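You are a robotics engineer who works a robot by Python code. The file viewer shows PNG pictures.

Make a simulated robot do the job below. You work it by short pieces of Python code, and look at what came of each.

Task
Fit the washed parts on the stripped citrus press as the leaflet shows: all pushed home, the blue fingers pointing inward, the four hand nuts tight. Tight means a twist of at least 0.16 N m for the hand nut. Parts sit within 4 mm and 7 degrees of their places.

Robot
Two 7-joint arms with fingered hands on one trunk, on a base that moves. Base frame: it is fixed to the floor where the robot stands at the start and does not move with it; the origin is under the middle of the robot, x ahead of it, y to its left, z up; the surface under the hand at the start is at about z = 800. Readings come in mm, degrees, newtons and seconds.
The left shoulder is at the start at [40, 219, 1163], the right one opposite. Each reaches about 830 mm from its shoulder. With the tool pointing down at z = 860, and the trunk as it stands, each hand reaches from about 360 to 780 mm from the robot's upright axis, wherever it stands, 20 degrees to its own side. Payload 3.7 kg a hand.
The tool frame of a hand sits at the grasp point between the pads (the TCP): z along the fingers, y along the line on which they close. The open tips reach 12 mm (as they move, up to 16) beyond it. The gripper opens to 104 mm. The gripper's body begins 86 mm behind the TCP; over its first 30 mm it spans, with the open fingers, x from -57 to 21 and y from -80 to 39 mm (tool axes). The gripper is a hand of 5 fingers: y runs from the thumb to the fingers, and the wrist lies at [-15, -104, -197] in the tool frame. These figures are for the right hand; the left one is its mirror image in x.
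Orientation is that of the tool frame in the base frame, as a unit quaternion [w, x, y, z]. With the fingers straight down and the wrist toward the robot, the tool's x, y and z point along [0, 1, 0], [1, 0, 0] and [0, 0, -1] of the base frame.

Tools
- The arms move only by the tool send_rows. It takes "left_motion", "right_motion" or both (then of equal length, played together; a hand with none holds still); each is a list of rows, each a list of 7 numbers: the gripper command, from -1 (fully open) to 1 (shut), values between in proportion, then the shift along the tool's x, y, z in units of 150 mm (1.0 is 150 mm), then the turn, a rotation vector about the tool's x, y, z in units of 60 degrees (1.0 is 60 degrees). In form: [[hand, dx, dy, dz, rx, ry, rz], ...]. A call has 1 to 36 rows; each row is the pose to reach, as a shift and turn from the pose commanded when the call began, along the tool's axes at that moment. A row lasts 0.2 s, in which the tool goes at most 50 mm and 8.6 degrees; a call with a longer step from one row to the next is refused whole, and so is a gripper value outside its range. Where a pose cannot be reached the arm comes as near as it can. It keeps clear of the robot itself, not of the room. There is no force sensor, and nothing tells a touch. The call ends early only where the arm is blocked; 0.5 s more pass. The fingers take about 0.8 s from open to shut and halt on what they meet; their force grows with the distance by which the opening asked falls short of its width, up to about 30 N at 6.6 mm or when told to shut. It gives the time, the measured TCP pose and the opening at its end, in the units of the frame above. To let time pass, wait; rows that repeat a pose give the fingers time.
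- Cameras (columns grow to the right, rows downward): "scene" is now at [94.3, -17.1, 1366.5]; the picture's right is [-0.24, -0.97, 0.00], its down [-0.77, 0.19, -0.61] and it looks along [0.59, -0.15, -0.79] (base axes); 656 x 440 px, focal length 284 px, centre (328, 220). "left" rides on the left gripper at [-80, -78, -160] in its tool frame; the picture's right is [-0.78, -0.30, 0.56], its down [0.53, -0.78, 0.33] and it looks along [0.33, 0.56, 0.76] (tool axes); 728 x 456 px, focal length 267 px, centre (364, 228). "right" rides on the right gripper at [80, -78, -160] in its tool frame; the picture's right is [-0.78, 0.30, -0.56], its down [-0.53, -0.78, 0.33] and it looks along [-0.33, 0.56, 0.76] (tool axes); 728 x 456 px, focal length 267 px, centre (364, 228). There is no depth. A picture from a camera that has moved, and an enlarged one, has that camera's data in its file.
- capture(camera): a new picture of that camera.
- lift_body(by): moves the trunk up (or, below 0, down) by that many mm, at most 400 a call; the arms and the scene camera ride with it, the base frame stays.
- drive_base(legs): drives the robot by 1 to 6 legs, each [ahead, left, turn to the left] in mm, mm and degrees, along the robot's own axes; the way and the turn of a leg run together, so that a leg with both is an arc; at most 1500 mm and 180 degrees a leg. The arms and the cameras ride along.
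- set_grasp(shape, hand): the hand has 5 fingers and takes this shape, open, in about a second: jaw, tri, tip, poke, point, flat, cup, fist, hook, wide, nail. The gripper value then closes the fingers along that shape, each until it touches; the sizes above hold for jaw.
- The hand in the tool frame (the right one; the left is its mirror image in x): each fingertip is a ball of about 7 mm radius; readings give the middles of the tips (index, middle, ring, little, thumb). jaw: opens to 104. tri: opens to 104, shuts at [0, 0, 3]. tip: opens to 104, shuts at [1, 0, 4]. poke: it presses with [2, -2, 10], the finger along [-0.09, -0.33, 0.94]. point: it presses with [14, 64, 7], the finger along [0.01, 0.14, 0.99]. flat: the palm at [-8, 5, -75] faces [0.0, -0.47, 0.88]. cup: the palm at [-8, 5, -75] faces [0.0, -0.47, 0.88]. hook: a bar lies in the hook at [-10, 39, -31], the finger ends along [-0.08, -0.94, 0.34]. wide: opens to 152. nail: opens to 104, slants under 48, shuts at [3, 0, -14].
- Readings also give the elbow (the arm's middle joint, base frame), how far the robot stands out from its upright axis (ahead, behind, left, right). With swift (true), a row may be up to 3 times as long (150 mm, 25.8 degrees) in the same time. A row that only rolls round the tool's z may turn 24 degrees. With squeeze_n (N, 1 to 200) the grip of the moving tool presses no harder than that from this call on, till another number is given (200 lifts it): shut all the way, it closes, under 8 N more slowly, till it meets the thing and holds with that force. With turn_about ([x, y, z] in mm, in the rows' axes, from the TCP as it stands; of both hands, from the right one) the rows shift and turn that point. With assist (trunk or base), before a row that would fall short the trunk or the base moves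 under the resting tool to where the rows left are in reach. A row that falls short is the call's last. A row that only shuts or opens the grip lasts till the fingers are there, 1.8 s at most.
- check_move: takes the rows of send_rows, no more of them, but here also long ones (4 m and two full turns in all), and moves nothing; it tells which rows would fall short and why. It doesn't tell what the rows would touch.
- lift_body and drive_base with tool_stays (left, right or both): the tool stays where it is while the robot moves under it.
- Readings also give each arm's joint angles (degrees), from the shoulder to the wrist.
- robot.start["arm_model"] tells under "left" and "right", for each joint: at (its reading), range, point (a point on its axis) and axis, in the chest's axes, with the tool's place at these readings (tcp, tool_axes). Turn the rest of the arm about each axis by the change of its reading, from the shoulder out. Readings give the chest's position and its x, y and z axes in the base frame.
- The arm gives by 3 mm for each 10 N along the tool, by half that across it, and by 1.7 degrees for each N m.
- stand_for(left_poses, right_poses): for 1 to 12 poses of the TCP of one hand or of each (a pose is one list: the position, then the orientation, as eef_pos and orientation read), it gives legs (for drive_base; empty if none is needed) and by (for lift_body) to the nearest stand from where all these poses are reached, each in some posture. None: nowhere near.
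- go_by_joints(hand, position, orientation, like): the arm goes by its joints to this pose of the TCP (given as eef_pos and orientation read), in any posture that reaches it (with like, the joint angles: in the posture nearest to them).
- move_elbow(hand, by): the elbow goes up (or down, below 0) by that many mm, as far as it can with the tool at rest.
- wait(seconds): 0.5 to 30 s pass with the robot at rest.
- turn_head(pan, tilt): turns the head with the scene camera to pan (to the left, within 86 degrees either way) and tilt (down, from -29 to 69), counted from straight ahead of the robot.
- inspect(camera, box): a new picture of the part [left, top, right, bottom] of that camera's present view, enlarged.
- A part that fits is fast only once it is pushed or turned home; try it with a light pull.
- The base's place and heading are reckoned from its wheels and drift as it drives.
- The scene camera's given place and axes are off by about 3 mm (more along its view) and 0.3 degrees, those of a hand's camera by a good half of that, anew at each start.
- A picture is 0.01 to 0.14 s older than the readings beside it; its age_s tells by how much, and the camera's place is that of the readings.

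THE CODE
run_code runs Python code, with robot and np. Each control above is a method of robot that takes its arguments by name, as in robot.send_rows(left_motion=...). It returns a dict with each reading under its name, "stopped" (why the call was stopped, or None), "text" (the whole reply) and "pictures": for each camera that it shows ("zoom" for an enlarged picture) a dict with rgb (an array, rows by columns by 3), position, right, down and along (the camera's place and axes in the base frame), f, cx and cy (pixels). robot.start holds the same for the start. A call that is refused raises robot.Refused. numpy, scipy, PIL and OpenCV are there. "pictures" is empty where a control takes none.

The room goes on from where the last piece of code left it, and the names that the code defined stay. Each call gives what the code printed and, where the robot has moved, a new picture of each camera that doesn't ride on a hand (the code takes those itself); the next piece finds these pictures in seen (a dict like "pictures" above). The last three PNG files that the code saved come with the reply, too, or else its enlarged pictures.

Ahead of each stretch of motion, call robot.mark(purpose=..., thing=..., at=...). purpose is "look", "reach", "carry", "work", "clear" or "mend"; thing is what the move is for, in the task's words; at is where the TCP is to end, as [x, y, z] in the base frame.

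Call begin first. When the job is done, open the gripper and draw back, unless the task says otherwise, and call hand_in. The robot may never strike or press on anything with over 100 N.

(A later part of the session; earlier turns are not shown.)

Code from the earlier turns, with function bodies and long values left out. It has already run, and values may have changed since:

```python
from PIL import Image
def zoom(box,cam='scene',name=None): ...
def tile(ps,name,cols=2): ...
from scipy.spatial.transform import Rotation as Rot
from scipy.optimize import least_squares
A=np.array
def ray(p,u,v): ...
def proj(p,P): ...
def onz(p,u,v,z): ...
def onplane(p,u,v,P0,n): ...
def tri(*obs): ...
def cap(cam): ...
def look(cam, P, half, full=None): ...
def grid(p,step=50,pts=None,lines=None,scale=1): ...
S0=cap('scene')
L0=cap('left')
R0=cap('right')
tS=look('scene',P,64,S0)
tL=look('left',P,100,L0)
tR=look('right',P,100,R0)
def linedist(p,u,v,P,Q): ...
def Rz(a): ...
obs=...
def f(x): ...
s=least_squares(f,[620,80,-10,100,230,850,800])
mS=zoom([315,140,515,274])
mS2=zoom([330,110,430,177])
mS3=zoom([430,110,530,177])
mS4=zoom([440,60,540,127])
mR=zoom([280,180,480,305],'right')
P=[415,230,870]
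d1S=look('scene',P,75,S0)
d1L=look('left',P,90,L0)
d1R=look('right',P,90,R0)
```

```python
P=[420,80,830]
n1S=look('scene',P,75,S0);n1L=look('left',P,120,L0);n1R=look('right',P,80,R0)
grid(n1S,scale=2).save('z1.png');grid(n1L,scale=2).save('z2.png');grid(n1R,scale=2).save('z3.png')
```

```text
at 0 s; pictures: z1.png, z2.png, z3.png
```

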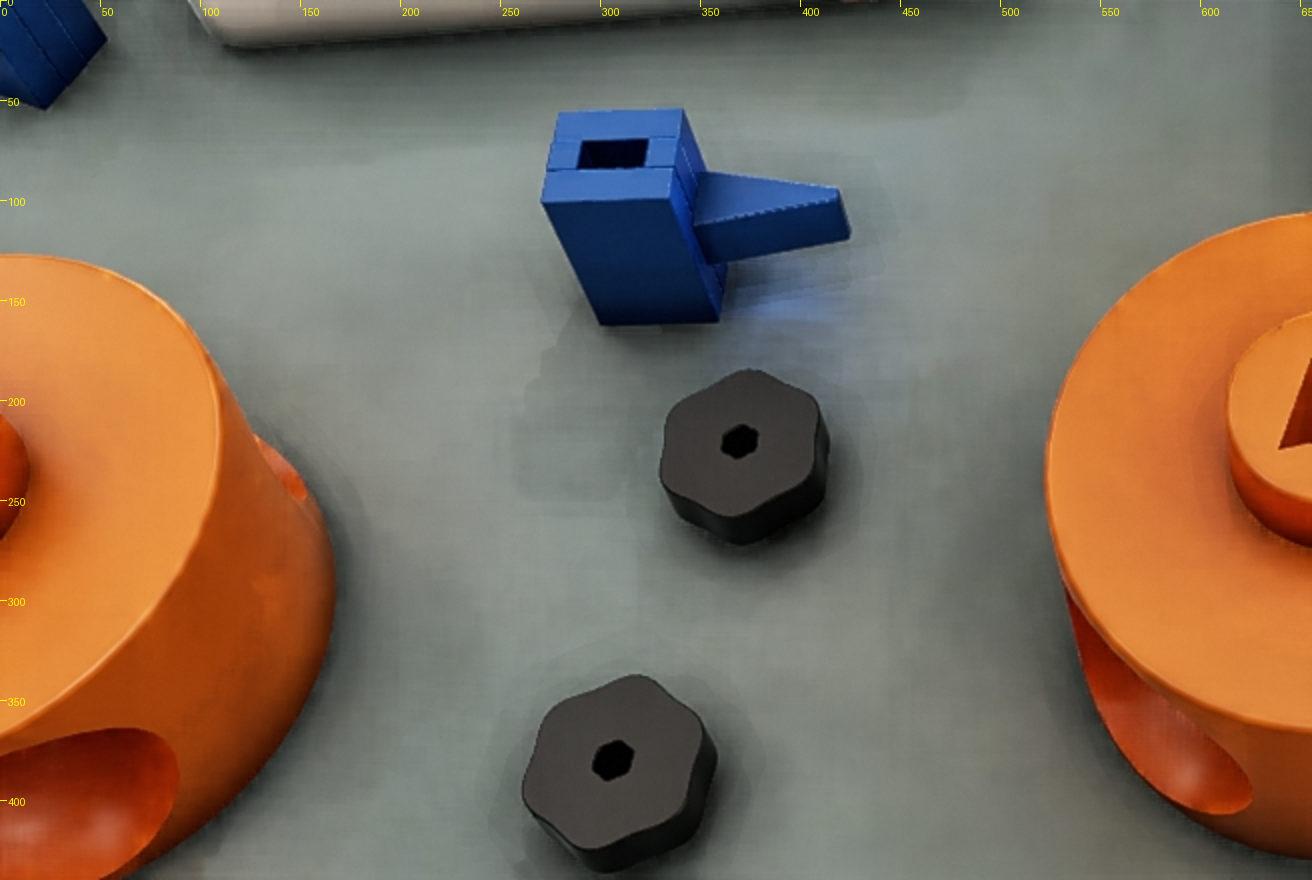

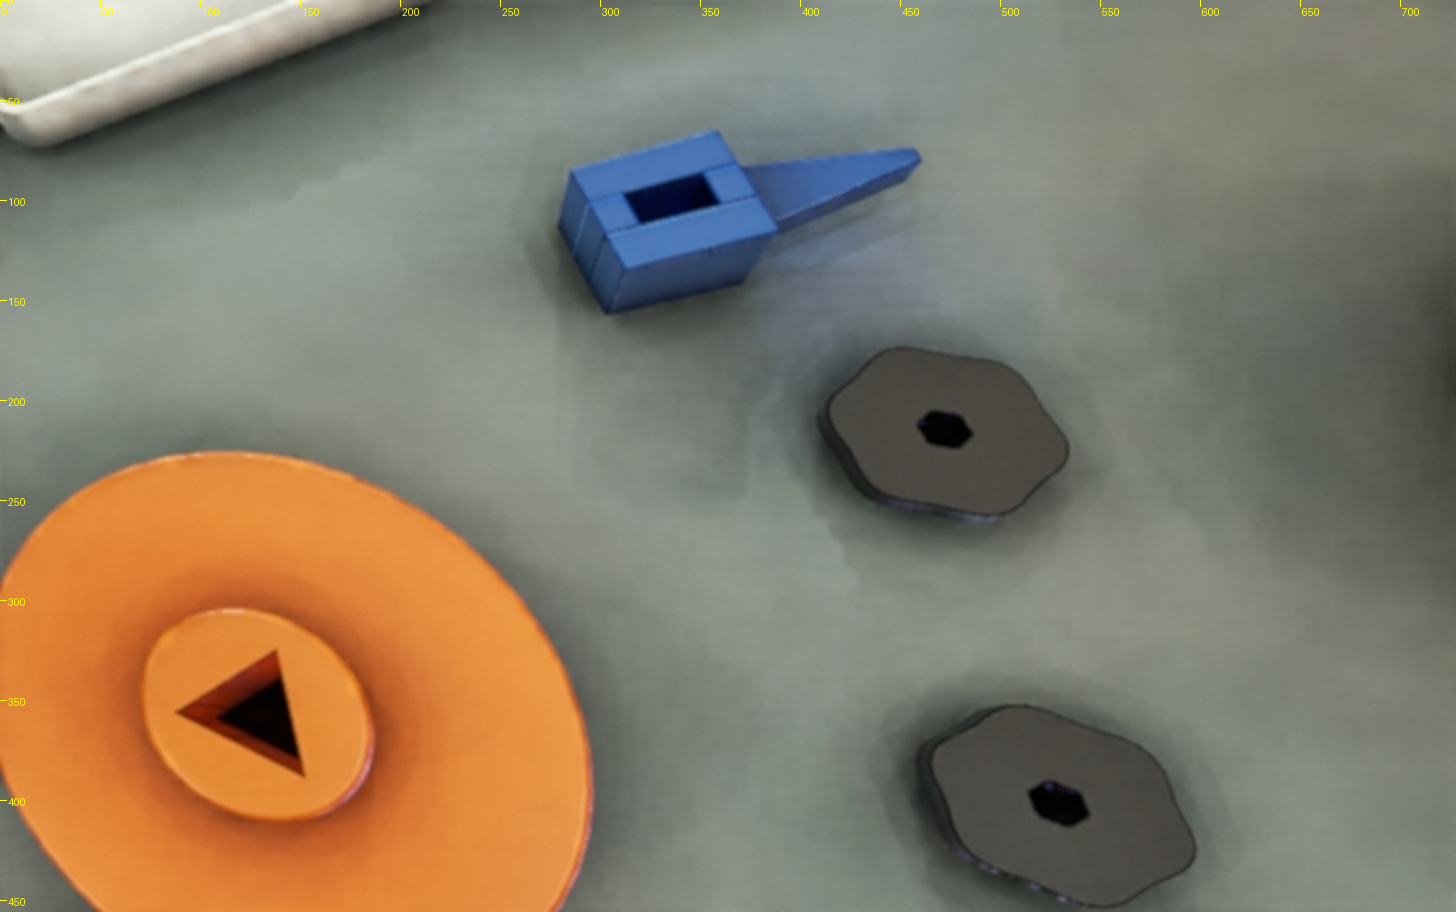

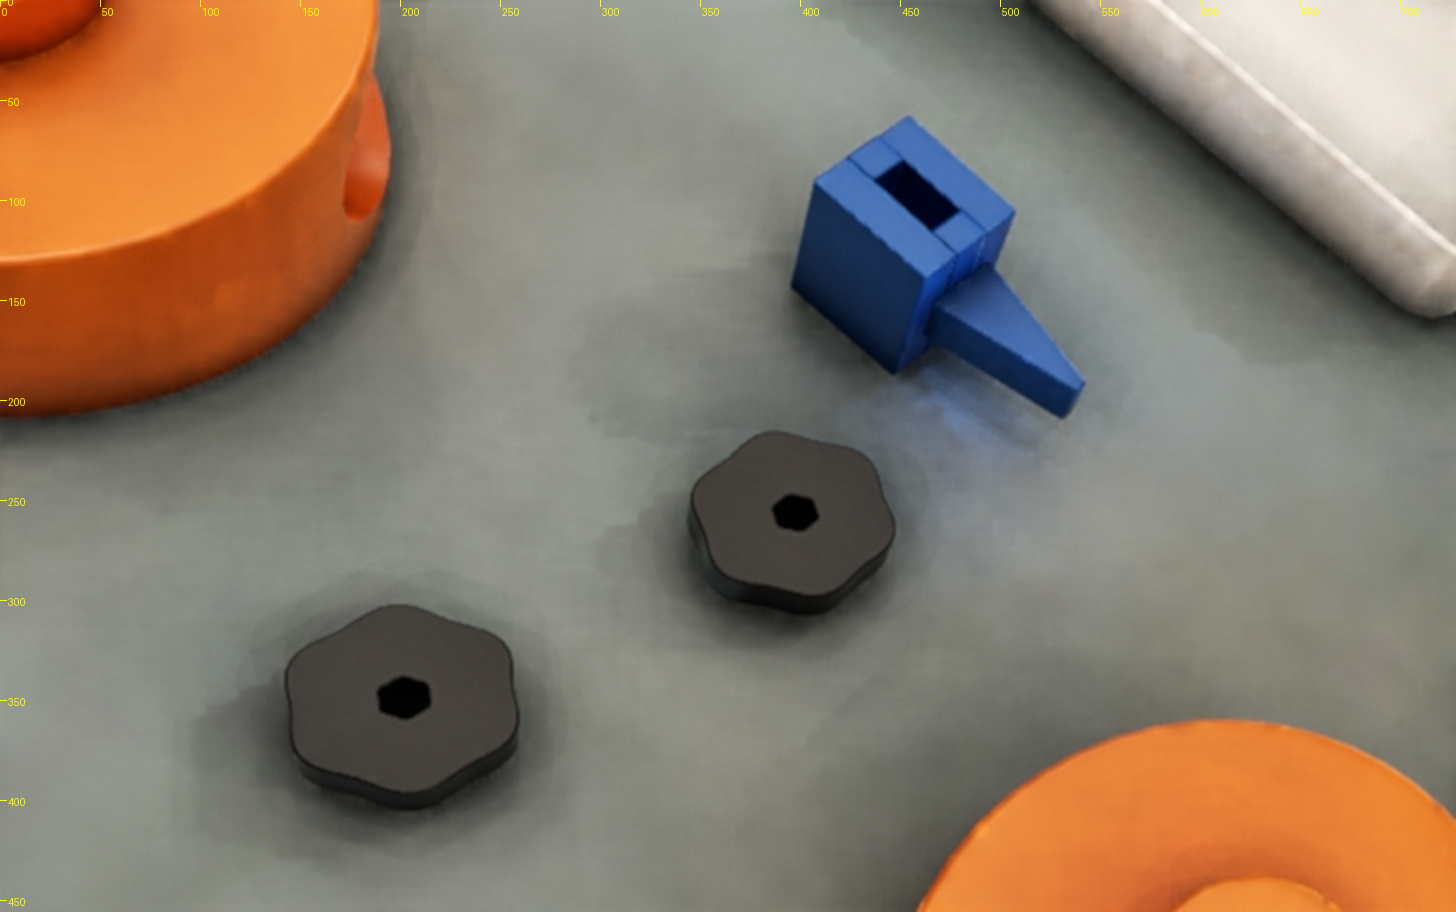

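```python
P=[350,-72,870]
d2S=look('scene',P,64,S0);d2R=look('right',P,70,R0)
P=[605,265,830]
b2S=look('scene',P,50,S0);b2L=look('left',P,56,L0);b2R=look('right',P,56,R0)
bkL=zoom([620,95,728,163],'left')
grid(d2S,scale=2).save('z1.png');grid(d2R,scale=2).save('z2.png');tile([grid(b2S),grid(b2L),grid(b2R),grid(bkL)],'z3.png')
```

```text
at 0 s; pictures: z1.png, z2.png, z3.png
```

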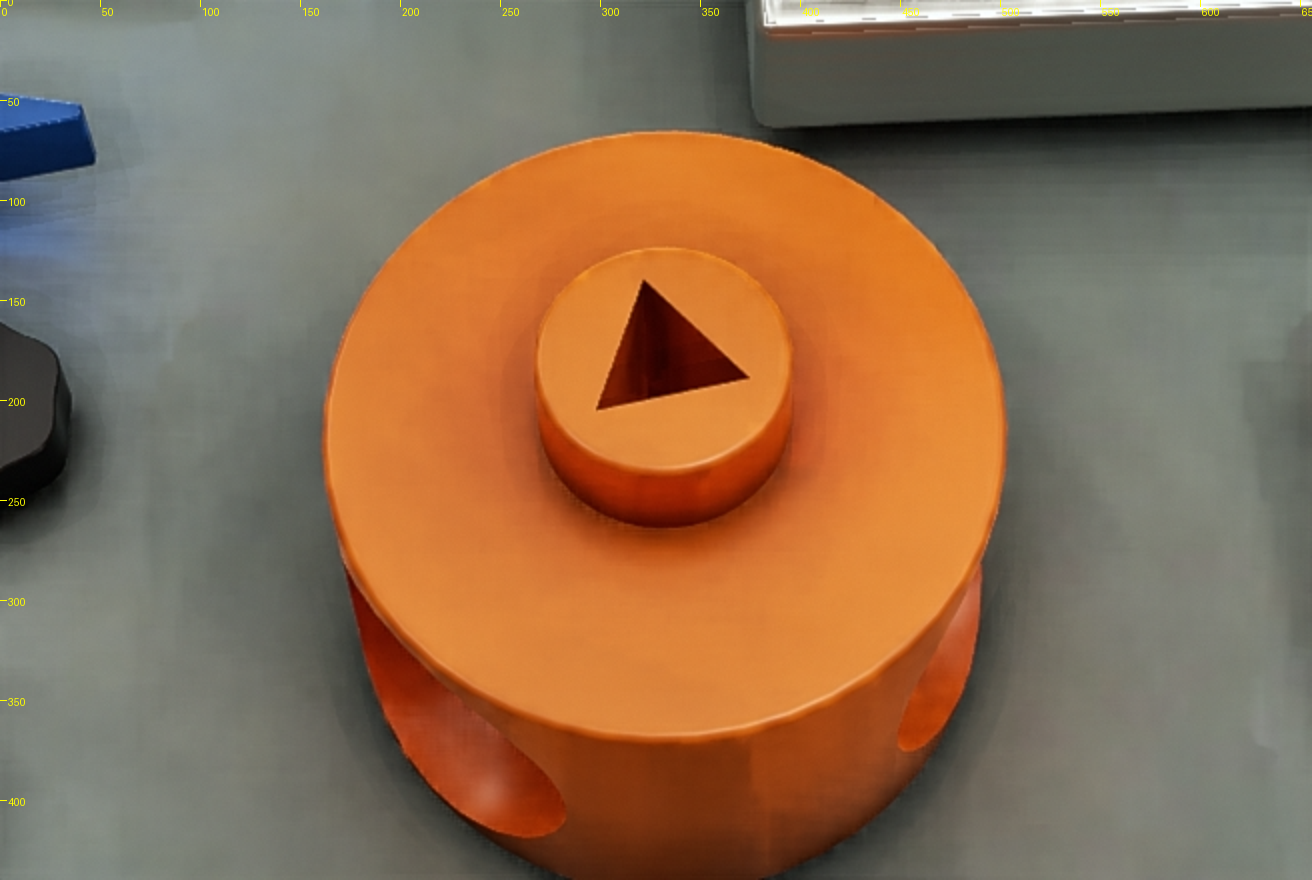

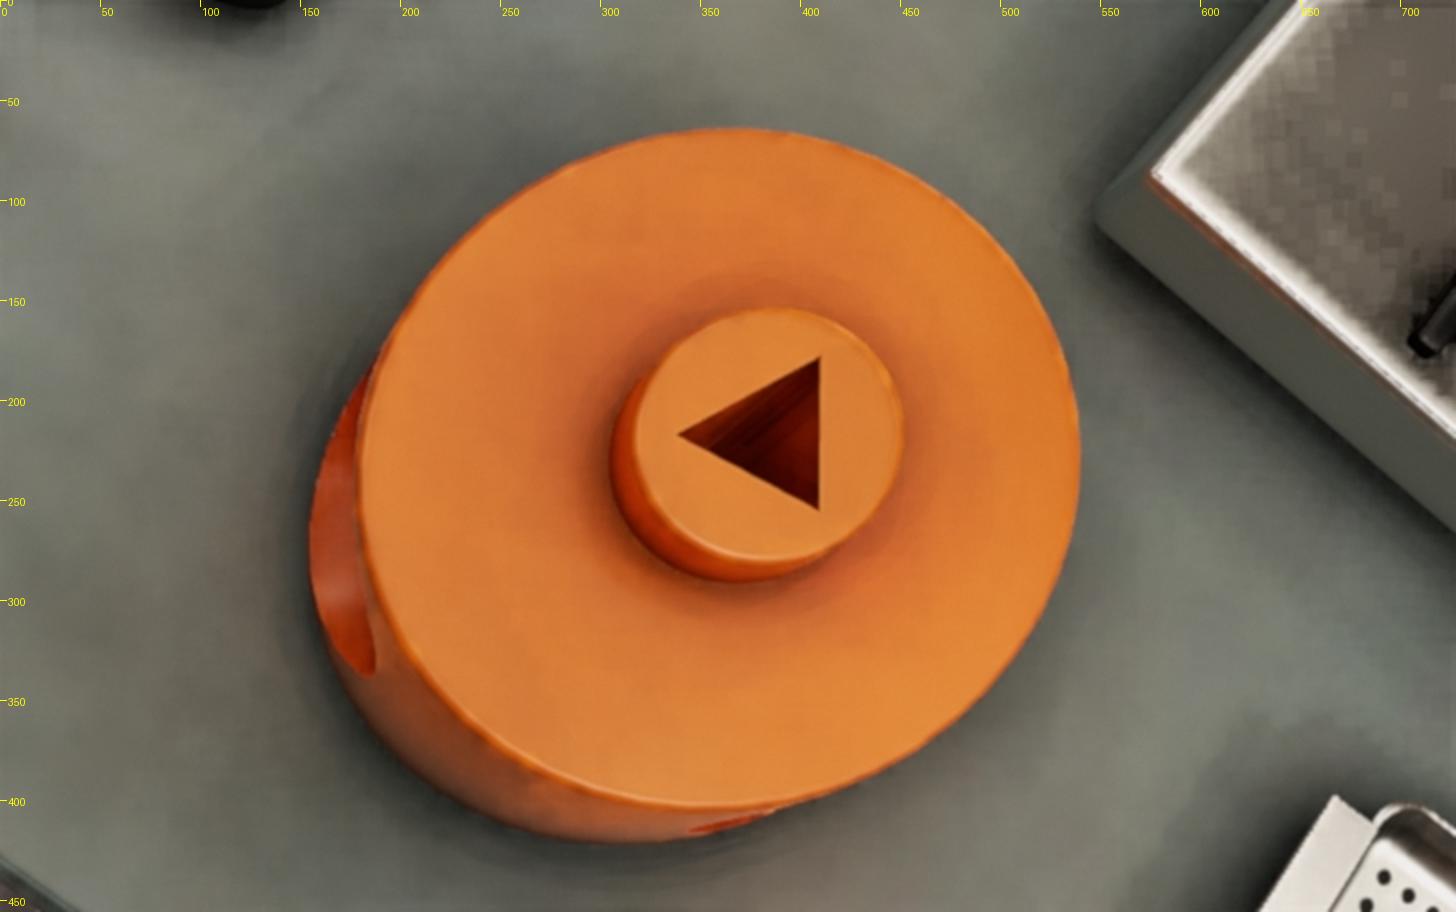

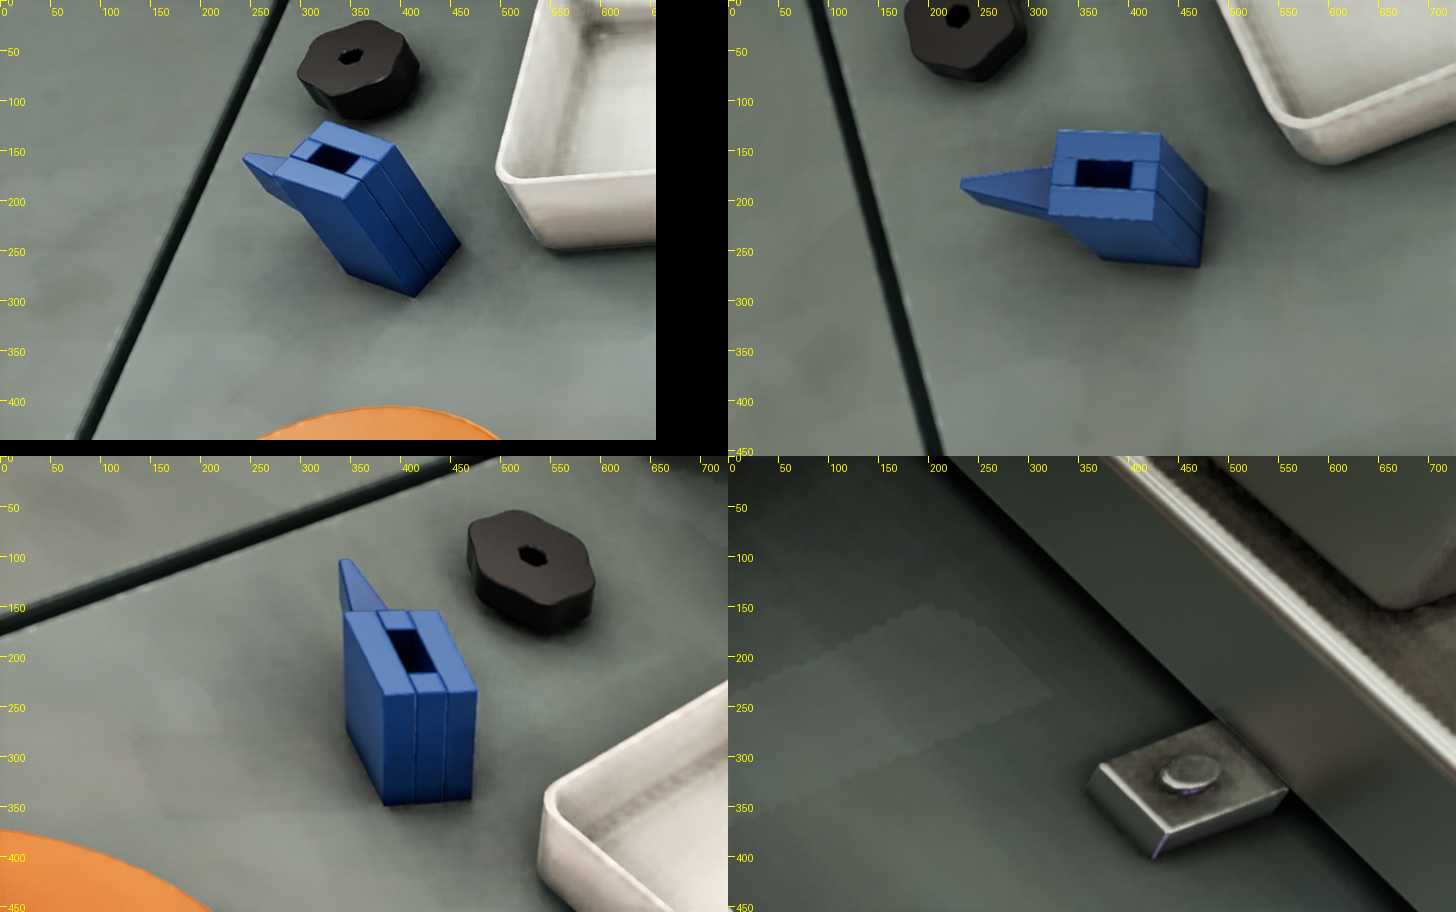

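```python
def camof(p):
    if 'cam' in p: return p['cam']
    for n,q in (('scene',S0),('left',L0),('right',R0)):
        if np.linalg.norm(A(p['position'])-A(q['position']))<1: return n
def zoom(box,cam='scene',name=None):
    p=dict(robot.inspect(camera=cam,box=[int(b) for b in box])['pictures']['zoom']);p['cam']=cam
    if name: Image.fromarray(p['rgb']).save(name)
    return p
def cap(cam):
    p=dict(robot.capture(camera=cam)['pictures'][cam]);p['cam']=cam;return p
CAL={c:np.zeros(6) for c in ('scene','left','right')}
def campose(p,cal=None):
    c=(cal or CAL)[camof(p)]
    R=np.stack([p['right'],p['down'],p['along']],1).astype(float)
    u,_,vt=np.linalg.svd(R);R=u@vt
    return A(p['position'],float)+R@c[:3],R@Rot.from_rotvec(np.radians(c[3:])).as_matrix()
def ray(p,u,v,cal=None):
    o,R=campose(p,cal);d=R@A([(u-p['cx'])/p['f'],(v-p['cy'])/p['f'],1]);return o,d/np.linalg.norm(d)
def proj(p,P,cal=None):
    o,R=campose(p,cal);d=(A(P,float)-o)@R
    return np.stack([p['cx']+p['f']*d[...,0]/d[...,2],p['cy']+p['f']*d[...,1]/d[...,2]],-1)
OB={}
def ob(name,*l,s=1):
    for p,u,v in l: OB.setdefault(name,[]).append((p,u/s,v/s))
ob('d1a',(d1S,520,371),(d1L,614,451),(d1R,647,318),s=2)
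ob('d1b',(d1S,661,324),(d1L,750,366),(d1R,811,390),s=2)
ob('d1c',(d1S,597,443),(d1L,789,540),(d1R,651,441),s=2)
for n,a,b,c in [('b1fl',(559,113),(571,172),(909,116)),('b1fr',(683,108),(717,129),(1015,211)),('b1nr',(669,199),(777,230),(926,278)),('b1nl',(542,203),(625,268),(815,180)),('b1nlb',(600,325),(608,314),(792,287)),('b1nrb',(719,321),(742,283),(894,375)),('b1tip',(837,188),(918,153),(1084,383)),('n1',(613,760),(1059,804),(404,697)),('n2',(740,441),(945,429),(795,512))]:
    ob(n,(n1S,*a),(n1L,*b),(n1R,*c),s=2)
for n,a,c in [('d2a',(644,279),(821,355)),('d2b',(750,378),(820,511)),('d2c',(596,410),(677,435))]: ob(n,(d2S,*a),(d2R,*c),s=2)
for n,a,b,c in [('b2a',(325,121),(331,130),(438,154)),('b2b',(395,146),(432,134),(477,235)),('b2c',(346,199),(425,220),(385,239)),('b2d',(274,174),(321,214),(345,156)),('b2bb',(461,244),(480,188),(472,343)),('b2cb',(415,297),(472,267),(385,349)),('b2db',(348,273),(375,260),(346,275)),('n3',(350,56),(230,16),(532,100))]:
    ob(n,(b2S,*a),(b2L,*b),(b2R,*c))
ob('bolt',(mS,33,183),(mR,120,136.5),(bkL,463,315))
ob('bk1',(mS,21,174.5),(mR,118.5,119.5),(bkL,373,308))
ob('bk2',(mS,21.5,196.5),(mR,99.5,140),(bkL,439,377))
ob('baseFL',(mS,125,582),(mR,88,526),s=2)
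ob('LLtip',(mS,544,214),(mR,632,631),s=2)
def bundle(extra=None,verbose=True):
    names=[n for n in OB if len(OB[n])>1]
    X0=A([tri(*OB[n])[0] for n in names])
    cams=['scene','left','right']
    sig={'scene':A([2.5,2.5,4,.25,.25,.25]),'left':A([1.4,1.4,2,.15,.15,.15]),'right':A([1.4,1.4,2,.15,.15,.15])}
    def f(x):
        cal={c:x[6*i:6*i+6] for i,c in enumerate(cams)};X=dict(zip(names,x[18:].reshape(-1,3)))
        r=[cal[c]/sig[c] for c in cams]
        for n in names:
            for p,u,v in OB[n]:
                r.append((proj(p,X[n],cal)-(u,v))/p['f']/0.0008)
        if extra: r.append(A(extra(X)))
        return np.concatenate(r)
    s=least_squares(f,np.concatenate([CAL[c] for c in cams]+[X0.ravel()]),loss='soft_l1')
    for i,c in enumerate(cams): CAL[c]=s.x[6*i:6*i+6].copy()
    if verbose:
        print({c:np.round(CAL[c],2).tolist() for c in cams})
        for n in names: print(n,*tri(*OB[n]))
    return dict(zip(names,s.x[18:].reshape(-1,3)))
def ex(X):
    z=lambda *n:[X[k][2] for k in n]
    r=[]
    for g in (z('d1a','d1b','d1c','d2a','d2b','d2c'),z('n1','n2','n3'),z('b1fl','b1fr','b1nr','b1nl','b2a','b2b','b2c','b2d'),z('b1nlb','b1nrb','b2bb','b2cb','b2db')):
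        r+=list((A(g)-np.mean(g))/0.3)
    return r
X=bundle(ex)
```

```text
{'scene': [-0.05, 0.69, -3.24, 0.04, 0.06, 0.19], 'left': [0.65, 0.35, 0.95, -0.0, -0.05, 0.08], 'right': [0.52, -0.75, -0.41, 0.06, -0.02, -0.07]}
d1a [421.1 246.3 899.9] [0.1, 0.2, 0.1]
d1b [425.3 218.  900.4] [0.1, 0.1, 0.1]
d1c [398.7 228.4 900.2] [0.1, 0.1, 0.1]
b1fl [501.8  92.8 860.5] [0.1, 0.2, 0.2]
b1fr [495.4  62.2 860.8] [0.1, 0.3, 0.3]
b1nr [469.1  67.9 859.7] [0.1, 0.1, 0.0]
b1nl [475.7  98.5 859.8] [0.2, 0.1, 0.2]
b1nlb [475.4  98.1 802.2] [0.3, 0.1, 0.2]
b1nrb [469.1  67.8 801.6] [0.2, 0.3, 0.1]
b1tip [474.6  29.  842.3] [0.3, 0.5, 0.3]
n1 [343.7  98.2 823.2] [0.1, 0.1, 0.1]
n2 [418.8  62.6 823.3] [0.1, 0.1, 0.1]
d2a [367.4 -73.7 900.1] [0.1, 0.1]
d2b [341.8 -87.6 901. ] [0.1, 0.1]
d2c [342.2 -58.9 901.1] [0.1, 0.1]
b2a [626.  256.3 860.7] [0.2, 0.1, 0.1]
b2b [608.9 231.5 859. ] [0.1, 0.2, 0.1]
b2c [586.3 246.2 859.8] [0.2, 0.0, 0.3]
b2d [604.  271.6 860.5] [0.1, 0.3, 0.2]
b2bb [608.1 230.7 801.9] [0.1, 0.4, 0.4]
b2cb [586.2 246.3 801.7] [0.1, 0.1, 0.2]
b2db [603.6 271.6 801.8] [0.3, 0.2, 0.4]
n3 [699.1 269.8 823.6] [0.2, 0.1, 0.2]
bolt [ 585.6 -132.8  816.2] [0.3, 0.4, 0.3]
bk1 [ 598.9 -126.   813.8] [0.2, 0.2, 0.1]
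bk2 [ 576.  -121.2  813.2] [0.1, 0.6, 0.5]
baseFL [ 456.4 -122.5  844.5] [0.1, 0.1]
LLtip [ 442.9 -240.1 1002. ] [0.0, 0.0]
at 0 s; pictures: none, as the robot has not moved
```

```python
c1=(X['d1a']+X['d1b']+X['d1c'])/3;c2=(X['d2a']+X['d2b']+X['d2c'])/3
print(c1,c2)
for c,ns in((c1,['d1a','d1b','d1c']),(c2,['d2a','d2b','d2c'])):
    print([round(float(np.degrees(np.arctan2(*(X[n]-c)[[1,0]]))),1) for n in ns],[round(float(np.linalg.norm(X[n]-c)),1) for n in ns])
def circ(c,obs,x0,fixr=None):
    def f(x): return [np.linalg.norm((onz(p,u/2,v/2,x[1])-c)[:2])-(fixr or x[0]) for p,u,v in obs]
    s=least_squares(f,x0);return s.x,s.fun
print('hubtop',circ(c1,[(d1S,477,412),(d1S,630,286),(d1S,710,350),(d1S,545,479),(d1L,570,420),(d1L,690,313),(d1L,750,596)],[22,900]))
print('body top',circ(c1,[(d1S,324,540),(d1S,740,181),(d1S,946,350),(d1S,530,713),(d1L,358,400),(d1L,680,102),(d1L,850,852),(d1R,275,410),(d1R,740,714)],[60,880]))
print('body bot',circ(c1,[(d1S,700,838),(d1S,1060,510),(d1R,780,850)],[60,800],62))
print('hub bot',circ(c1,[(d1S,600,527),(d1S,755,400),(d1R,740,537)],[22,880],23))
for n,pts in(('n1',[(638,675),(698,712),(688,808),(590,849),(523,795),(546,712)]),('n2',[(750,370),(815,400),(810,473),(730,516),(661,478),(668,410)])):
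    q=A([onz(n1S,u/2,v/2,823.3) for u,v in pts])-X[n]
    print(n,np.linalg.norm(q[:,:2],axis=1),np.degrees(np.arctan2(q[:,1],q[:,0])))
for z in (843,846):
  print(z,[onz(mS,u/2,v/2,z) for u,v in [(125,582),(1247,539),(128,296),(1085,262),(330,549),(1040,523)]])
```

```text
[415.  230.9 900.2] [350.7 -73.4 900.2]
[68.6, -51.3, -171.4] [16.4, 16.5, 16.5]
[-0.8, -121.0, 119.3] [16.7, 16.6, 16.6]
hubtop (array([ 23.3, 899.5]), array([-0.1, -0.3, -0. , -0.3,  0.1,  0.5,  0.1]))
body top (array([ 64.4, 877.7]), array([-0.4, -0. , -0.2, -0.1,  0.1,  0.5,  0.3, -0.1, -0. ]))
body bot (array([ 60. , 794.7]), array([ 0.1,  0.5, -0.4]))
hub bot (array([ 22. , 876.7]), array([ 0. ,  0.1, -0.1]))
n1 [20.4 20.9 22.1 20.5 20.4 20.8] [ -20.   -71.2 -134.7  162.5   99.6   42.8]
n2 [20.1 20.5 20.6 20.5 20.4 21.1] [ -12.6  -70.2 -129.7  168.2  106.    51.7]
843 [array([ 457.5, -122.9,  843. ]), array([ 378.3, -513.4,  843. ]), array([ 591.6, -159.9,  843. ]), array([ 516.1, -536. ,  843. ]), array([ 453.7, -196.8,  843. ]), array([ 402.7, -446.2,  843. ])]
846 [array([ 455.4, -122.3,  846. ]), array([ 376.7, -510.6,  846. ]), array([ 588.7, -159. ,  846. ]), array([ 513.7, -533.1,  846. ]), array([ 451.6, -195.8,  846. ]), array([ 400.9, -443.7,  846. ])]
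at 0 s; pictures: none, as the robot has not moved
```

```python
MA=-11.4;MO=A([553.8,-348,0.]);RM=Rz(MA)
toM=lambda P:(A(P,float)-MO)@RM
frM=lambda *q:MO+A(q if len(q)>1 else q[0],float)@RM.T
def onu(p,u,v,uu): return toM(onplane(p,u,v,frM(uu,0,0),RM[:,0]))
print('collars',onu(mS2,376,162,-2),onu(mS3,194,149,-2),onu(mS4,275,135,-2))
for uu in (-110,-120,-125,-130):
    print(uu,onu(mS2,446,413,uu),onu(mS3,326,396,uu),onu(mS4,456,374,uu),onu(mR,316,315.5,uu),onu(mR,449,263,uu))
print('pegs',onu(mS2,115,310,-10),onu(mS3,384,277,-10))
a=zoom([500,105,560,175]);b=zoom([540,170,630,240]);c=zoom([495,235,560,280]);d=zoom([385,240,530,315])
r1S,r2S,n4S,svS=a,b,c,d
tile([grid(a),grid(b),grid(c),grid(d)],'z1.png')
a=zoom([425,335,505,415],'right');b=zoom([275,300,415,415],'right');r2R,svR=a,b
tile([grid(a),grid(b)],'z2.png')
```

```text
collars [ -2.   79.9 993.9] [ -2.  -79.5 993.4] [  -2.   -79.4 1107.6]
-110 [-110.    75.9  982.1] [-110.   -88.2  981.7] [-110.   -87.7 1099.9] [-110.    71.5  971. ] [-110.    71.5 1089.5]
-120 [-120.    79.7  991.6] [-120.   -80.4  991.1] [-120.   -79.9 1106.5] [-120.    77.7  986.5] [-120.    77.7 1101.1]
-125 [-125.    81.7  996.3] [-125.   -76.4  995.9] [-125.   -75.9 1109.8] [-125.    80.8  994.2] [-125.    80.8 1106.8]
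-130 [-130.    83.6 1001. ] [-130.   -72.5 1000.6] [-130.   -72.  1113.1] [-130.    83.8 1001.9] [-130.    83.9 1112.6]
pegs [-10.  164.5 941.6] [ -10.  -163.7  943.2]
at 0 s; pictures: z1.png, z2.png
```

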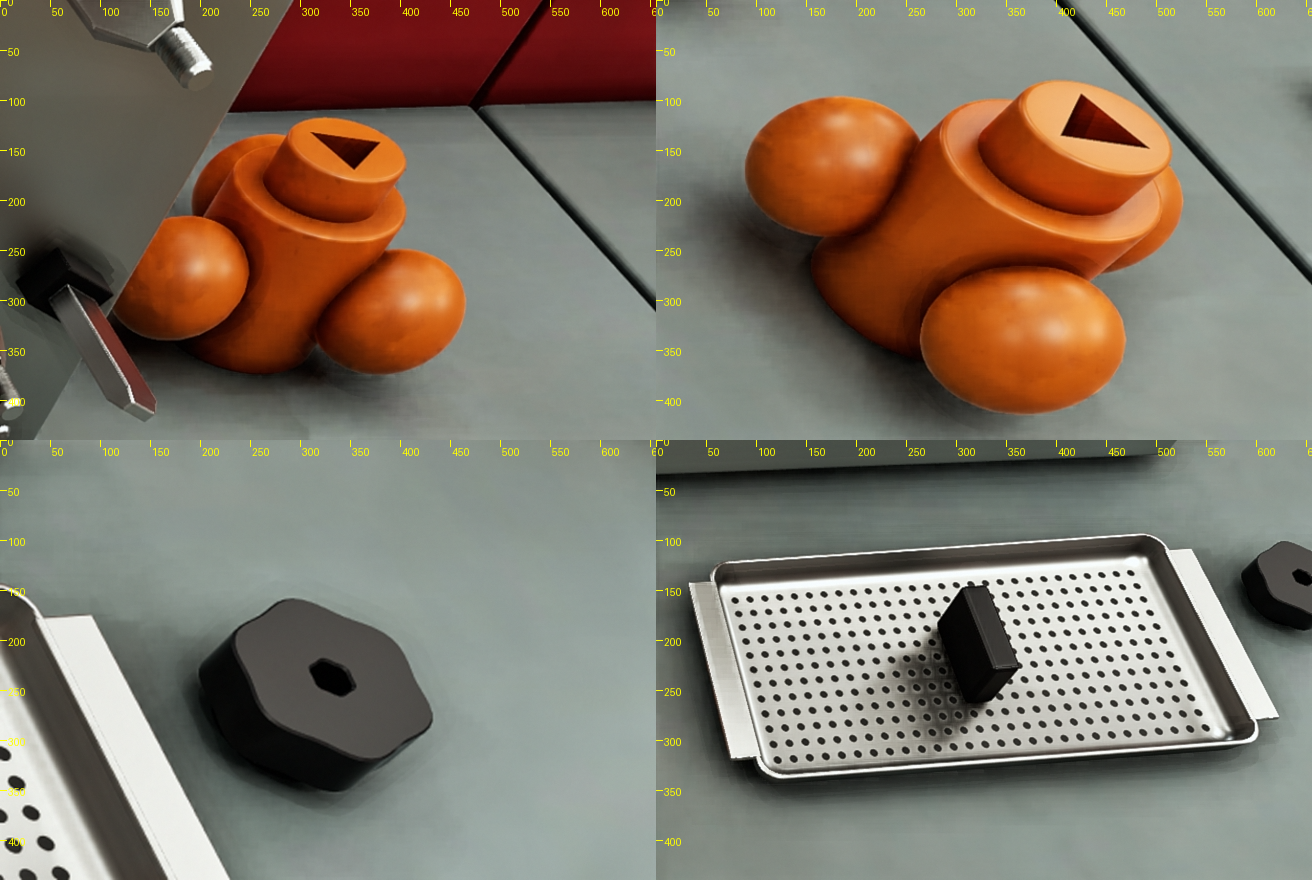

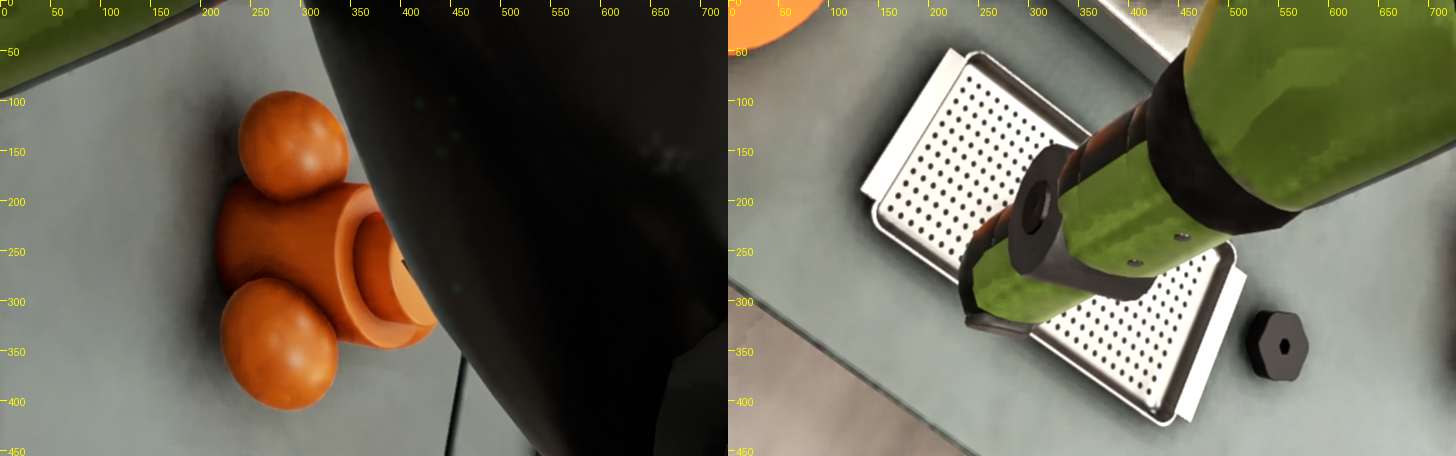

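```python
def trifit(p,uv,z=900.2):
    q=A([onz(p,u,v,z) for u,v in uv]);c=q.mean(0)
    print('c',c,'M',toM(c),'r',np.linalg.norm(q-c,axis=1),'ang',np.degrees(np.arctan2(q[:,1]-c[1],q[:,0]-c[0])))
    return c
trifit(r1S,[(310,132),(380,143),(354,169)])
trifit(r2S,[(425,93),(494,148),(404,136)])
print('balls r2',[onz(r2S,u,v,839.5) for u,v in[(177,166),(367,340)]])
print('balls r1',[onz(r1S,u,v,839.5) for u,v in[(182,277),(390,312)]])
ob('n4',(n4S,333,238),(svR,556.5,346))
ob('svLf',(svS,33,143),(svR,223,48));ob('svLn',(svS,75,318),(svR,133,189))
ob('svRf',(svS,536,109),(svR,519,275));ob('svRn',(svS,623,277),(svR,462,422))
for n in ('n4','svLf','svLn','svRf','svRn'): print(n,tri(*OB[n]))
print(onz(n4S,333,238,823.3))
for z in (812,815,818): print(z,[onz(svS,u,v,z) for u,v in[(33,143),(75,318),(536,109),(623,277)]])
print('holes',[onz(svS,u,v,803) for u,v in[(79,160),(122,319),(475,133),(549,287)]])
svS2=zoom([430,250,490,290]);grid(svS2,scale=2).save('z1.png')
for n in ('d1a','d2a','n1','n2','n3','b1fl','b2a'): print(n,toM(X[n]))
print('table edge',toM(onz(S0,0,360,801.5)),toM(onz(S0,600,332,801.5)))
print('leaflet shelf', [ (toM(onz(S0,u,v,801.5))) for u,v in [(163,172),(307,167)]])
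```

```text
c [ 613.8 -735.   900.2] M [ 135.3 -367.5  900.2] r [16.6 16.2 16. ] ang [ 30.2 -91.3 150.8]
c [ 373.1 -730.9  900.2] M [-101.5 -411.   900.2] r [16.8 16.7 17.1] ang [ -27.5 -145.9   93.6]
balls r2 [array([ 416.9, -702.8,  839.5]), array([ 326. , -707.5,  839.5])]
balls r1 [array([ 613.5, -685.8,  839.5]), array([ 568.4, -762.2,  839.5])]
n4 (array([ 287.1, -518. ,  822.7]), [0.2, 0.2])
svLf (array([ 359.4, -230.2,  818.5]), [0.0, 0.0])
svLn (array([ 271.8, -214.7,  818.6]), [0.1, 0.1])
svRf (array([ 316.9, -480.4,  817.1]), [0.3, 0.3])
svRn (array([ 229. , -463.6,  818.5]), [0.2, 0.2])
[ 286.9 -517.7  823.3]
812 [array([ 362.6, -232.6,  812. ]), array([ 274., -217.,  812.]), array([ 318.9, -485. ,  812. ]), array([ 230.6, -469.1,  812. ])]
815 [array([ 361.1, -231.5,  815. ]), array([ 273. , -215.9,  815. ]), array([ 317.7, -482.5,  815. ]), array([ 229.8, -466.7,  815. ])]
818 [array([ 359.7, -230.3,  818. ]), array([ 272. , -214.8,  818. ]), array([ 316.5, -480. ,  818. ]), array([ 229.1, -464.2,  818. ])]
holes [array([ 352.4, -254.7,  803. ]), array([ 271.2, -240.9,  803. ]), array([ 317.8, -454.3,  803. ]), array([ 236.9, -439.9,  803. ])]
d1a [-247.6  556.2  900.2]
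d2a [-237.   232.1  900.2]
n1 [-294.1  395.9  823.3]
n2 [-213.5  375.8  823.3]
n3 [ 20.5 634.5 823.3]
b1fl [-138.   421.9  860.2]
b2a [-48.4 606.9 860.2]
table edge [-375.3  827.3  801.5] [-380.1 -299.7  801.5]
leaflet shelf [array([117.7, 682.7, 801.5]), array([118.9, 265. , 801.5])]
at 0 s; pictures: z1.png
```

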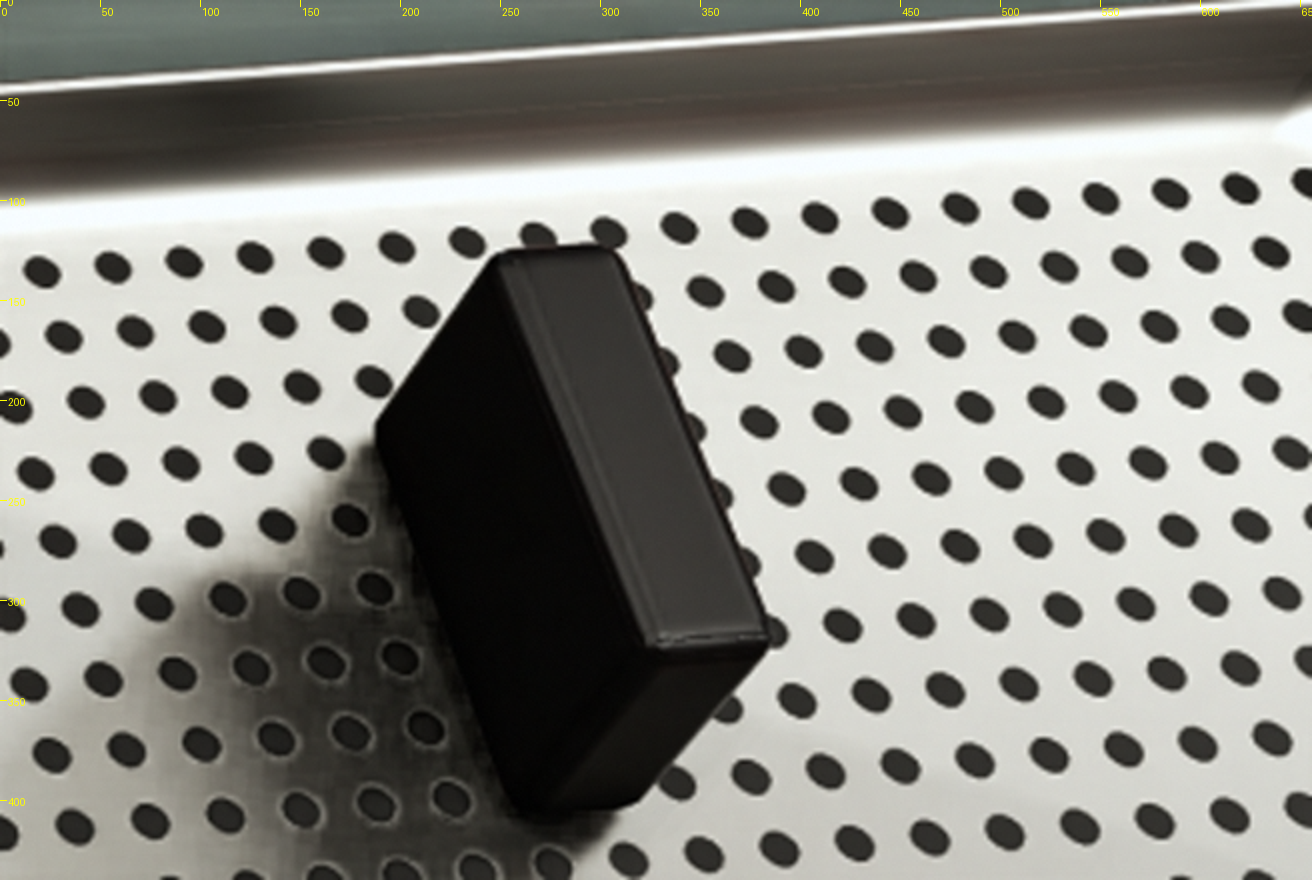

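```python
import time
AM=robot.start['arm_model']
def rodr(a,t):
    K=A([[0,-a[2],a[1]],[a[2],0,-a[0]],[-a[1],a[0],0]]);return np.eye(3)+np.sin(t)*K+(1-np.cos(t))*K@K
ARM={}
for h in AM:
    m=AM[h];ax=A(m['axis'],float);ax/=np.linalg.norm(ax,axis=1)[:,None]
    Rt=A(m['tool_axes'],float).T;u_,_,vt=np.linalg.svd(Rt)
    ARM[h]=dict(at=A(m['at']),rng=A(m['range']),pt=A(m['point'],float),ax=ax,tcp=A(m['tcp'],float),R=u_@vt)
def fk(h,q,full=False):
    m=ARM[h];R=np.eye(3);t=np.zeros(3);P=[];W=[]
    for i in range(7):
        P.append(R@m['pt'][i]+t);W.append(R@m['ax'][i])
        Ri=rodr(m['ax'][i],np.radians(q[i]-m['at'][i]));t=t+R@(m['pt'][i]-Ri@m['pt'][i]);R=R@Ri
    p=R@m['tcp']+t;Rr=R@m['R']
    return (p,Rr,A(P),A(W)) if full else (p,Rr)
for h in ARM:
    print(h,*[x.round(2).tolist() for x in fk(h,np.zeros(7),True)],sep='\n')
def T_(p,R): return (A(p,float),A(R,float))
def quat(R):
    x,y,z,w=Rot.from_matrix(R).as_quat();return [float(w),float(x),float(y),float(z)]
def q2R(q): return Rot.from_quat([q[1],q[2],q[3],q[0]]).as_matrix()
print(onz(S0,330,380,150),onz(S0,330,380,250))
print(tri((S0,330,380),(R0,885-728,322)))
def tabfit():
    # bottom on z=803.5, top height unknown
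    b=[onz(svS2,u/2,v/2,803.5) for u,v in[(525,818),(643,805),(376,432)]];print(b)
    for z in (840,845,850): print(z,[onz(svS2,u/2,v/2,z) for u,v in[(645,645),(772,637),(495,252),(620,245)]])
tabfit()
```

```text
left
[4.27, 203.87, -829.68]
[[0.0, 0.8, -0.6], [1.0, 0.0, 0.0], [0.0, -0.6, -0.8]]
[[38.5, 149.8, 0.7], [38.55, 218.3, 0.73], [38.67, 218.4, -94.47], [58.98, 218.47, -316.47], [39.08, 218.57, -410.19], [39.32, 218.69, -609.3], [39.4, 218.76, -664.2]]
[[0.0, -1.0, -0.0], [1.0, -0.0, 0.0], [-0.0, -0.0, 1.0], [-0.0, -1.0, -0.0], [-0.0, -0.0, 1.0], [-0.0, -1.0, -0.0], [-0.0, -0.0, 1.0]]
right
[4.42, -204.55, -830.0]
[[-0.0, 0.8, -0.6], [1.0, 0.0, 0.0], [0.0, -0.6, -0.8]]
[[38.5, -151.5, 0.5], [38.52, -220.0, 0.41], [38.58, -219.94, -94.75], [58.91, -219.81, -316.81], [39.06, -219.78, -410.58], [39.42, -219.69, -609.65], [39.49, -219.67, -664.63]]
[[0.0, -1.0, -0.0], [-1.0, 0.0, -0.0], [0.0, 0.0, -1.0], [-0.0, -1.0, -0.0], [0.0, 0.0, -1.0], [0.0, -1.0, -0.0], [0.0, 0.0, -1.0]]
[261.1 -66.8 150. ] [247.2 -62.6 250. ]
(array([194.2,  -8.2, 855.3]), [42.6, 42.6])
[array([ 273.9, -338.6,  803.5]), array([ 272.3, -350.4,  803.5]), array([ 315.3, -345.1,  803.5])]
840 [array([ 274.9, -337.2,  840. ]), array([ 272.7, -349. ,  840. ]), array([ 315.6, -344.6,  840. ]), array([ 313.4, -356.7,  840. ])]
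845 [array([ 273.1, -334.2,  845. ]), array([ 271. , -345.9,  845. ]), array([ 313.5, -341.5,  845. ]), array([ 311.3, -353.5,  845. ])]
850 [array([ 271.4, -331.1,  850. ]), array([ 269.3, -342.8,  850. ]), array([ 311.4, -338.4,  850. ]), array([ 309.2, -350.3,  850. ])]
at 0 s; pictures: none, as the robot has not moved
```

```python
def Rdown(psi):
    a=np.radians(psi);y=A([np.cos(a),np.sin(a),0]);z=A([0,0,-1.]);return np.stack([np.cross(y,z),y,z],1)
def Rins(rho):
    a=np.radians(rho);z=RM[:,0];y=np.cos(a)*A([0,0,1.])-np.sin(a)*RM[:,1];return np.stack([np.cross(y,z),y,z],1)
def rv(R): return Rot.from_matrix(R).as_rotvec()
def chest_for(u,v,hd=0,z=1162.4):
    R=Rz(MA+hd);return frM(u,v,z)+R@A([5.5,0.9,0]),R
def ik(h,p,R,q0,ch,it=60,centre=0.15):
    pc=(A(p)-ch[0])@ch[1];Rc=ch[1].T@R;q=A(q0,float);lo,hi=ARM[h]['rng'].T
    for k in range(it):
        pp,RR,P,W=fk(h,q,True)
        e=np.concatenate([pc-pp,200*rv(Rc@RR.T)])
        J=np.concatenate([np.cross(W,pp-P),200*W],1).T*np.pi/180
        Ji=J.T@np.linalg.inv(J@J.T+0.02*np.eye(6))
        dq=Ji@e
        if k<it-6:
            s=(q-(lo+hi)/2)/((hi-lo)/2)
            g=-(s**5*20+s*1.0)*centre*5
            dq+=(np.eye(7)-Ji@J)@g
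        m=np.abs(dq).max()
        if m>12: dq*=12/m
        q=np.clip(q+dq,lo,hi)
    pp,RR,P,W=fk(h,q,True)
    err=np.linalg.norm(pc-pp)+200*np.linalg.norm(rv(Rc@RR.T))
    return q,err,float(min((q-lo).min(),(hi-q).min())),ch[0]+ch[1]@P[3]
rng=np.random.default_rng(0)
def seeds(h):
    s=1 if h=='left' else -1
    return [A([30,30,0,80,a,b,c],float) for a in(-90,0,90) for b in(-50,50) for c in(-90,90)]
def best(h,p,R,ch):
    o=[ik(h,p,R,q,ch,it=40) for q in seeds(h)]
    o=[x for x in o if x[1]<2]
    return max(o,key=lambda x:x[2]) if o else None
t=time.time()
ch0=(A(robot.start['chest position']),A(robot.start['chest axes']).T)
print(toM(ch0[0]))
for h,st,v,z in [('right',(-680,-20),80,993),('right',(-680,-20),-80,993),('left',(-680,100),80,1107),('left',(-680,100),-80,1107)]:
    ch=chest_for(*st)
    print(h,st,v,z)
    for rho in range(-180,180,45):
        o=[best(h,frM(uu,v,z),Rins(rho),ch) for uu in(-225,-95)]
        print('  ',rho,[(None if x is None else (round(x[2]),x[0].round().astype(int).tolist())) for x in o])
print(time.time()-t)
```

```text
[-609.9  232.4 1162.4]
right (-680, -20) 80 993
   -180 [(13, [89, -8, -102, 105, -142, 102, 113]), (19, [78, -4, -88, 83, 25, -88, -93])]
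   -135 [(25, [40, 2, -67, 119, -8, -85, -81]), (29, [57, 6, -68, 96, 7, -65, -75])]
   -90 [(24, [14, 4, -53, 120, -22, -41, -59]), (39, [59, 16, -82, 97, -27, -41, -4])]
   -45 [(32, [18, 9, -64, 107, -89, -39, 43]), (30, [37, 7, -65, 85, -87, -39, 63])]
   0 [(22, [24, -1, -74, 89, -104, -75, 94]), (18, [40, -5, -72, 66, -94, -73, 110])]
   45 [(7, [21, -16, -69, 76, -102, -95, 130]), (2, [41, -21, -66, 48, -85, -92, 146])]
   90 [None, None]
   135 [None, (5, [72, -18, -89, 63, 9, -107, -131])]
right (-680, -20) -80 993
   -180 [(12, [98, 19, -113, 132, -145, 95, 120]), (29, [74, 24, -84, 108, 23, -86, -98])]
   -135 [(4, [25, 27, -46, 140, 6, -77, -93]), (30, [39, 25, -45, 114, 19, -62, -98])]
   -90 [(9, [5, 30, -34, 135, 2, -32, -65]), (33, [29, 30, -41, 111, 12, -23, -61])]
   -45 [(21, [-13, 6, -20, 123, -47, 8, -1]), (44, [28, 29, -52, 100, -96, -29, 78])]
   0 [(32, [11, 23, -59, 112, -106, -63, 102]), (42, [30, 19, -60, 89, -97, -62, 113])]
   45 [(30, [9, 7, -56, 106, -102, -81, 129]), (26, [27, 3, -52, 84, -91, -77, 138])]
   90 [(15, [6, -8, -50, 109, -89, -88, 151]), (13, [25, -10, -41, 87, -77, -82, 158])]
   135 [(13, [112, -8, -129, 120, -119, 102, 106]), (21, [103, 2, -125, 97, -134, 94, 81])]
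left (-680, 100) 80 1107
   -180 [(23, [121, 5, -104, 121, -117, 89, 119]), (33, [106, 10, -99, 98, -129, 82, 94])]
   -135 [(10, [128, -13, -115, 109, 78, -101, -89]), (16, [111, -6, -112, 86, 56, -99, -113])]
   -90 [(1, [23, -22, -57, 103, -89, -101, 135]), (5, [111, -18, -129, 81, -129, 110, 40])]
   -45 [(15, [23, -8, -62, 107, -97, -84, 107]), (15, [40, -8, -56, 84, -83, -82, 121])]
   0 [(26, [22, 7, -61, 118, -92, -59, 74]), (30, [38, 7, -57, 95, -85, -57, 90])]
   45 [(13, [56, 29, -85, 131, 126, 68, -142]), (37, [59, 26, -76, 107, 126, 49, -128])]
   90 [(6, [69, 32, -81, 138, -8, -67, -13]), (31, [81, 32, -88, 113, -7, -44, -1])]
   135 [(10, [86, 22, -80, 134, -151, 88, 131]), (35, [83, 23, -77, 109, 32, -66, -65])]
left (-680, 100) -80 1107
   -180 [(3, [104, -20, -91, 88, 53, -100, -75]), (3, [98, -20, -90, 63, 45, -85, -95])]
   -135 [None, None]
   -90 [None, None]
   -45 [None, None]
   0 [(8, [37, -15, -76, 88, -91, -76, 77]), (6, [53, -17, -74, 64, -81, -73, 96])]
   45 [(21, [54, -2, -85, 106, 125, 70, -149]), (20, [58, -3, -75, 84, 122, 50, -134])]
   90 [(23, [72, 0, -84, 114, -12, -75, -13]), (26, [80, 3, -86, 91, -7, -51, -4])]
   135 [(16, [98, -7, -91, 106, -148, 84, 143]), (18, [95, -4, -91, 84, -146, 63, 128])]
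23.628304958343506
at 0 s; pictures: none, as the robot has not moved
```

```python
a=zoom([0,250,400,440]);b=zoom([330,250,656,440]);c=zoom([0,220,380,456],'right');d=zoom([440,300,728,456],'left')
fl=[a,b,c,d]
tile([grid(a),grid(b),grid(c),grid(d)],'z1.png')
```

```text
at 0 s; pictures: z1.png
```

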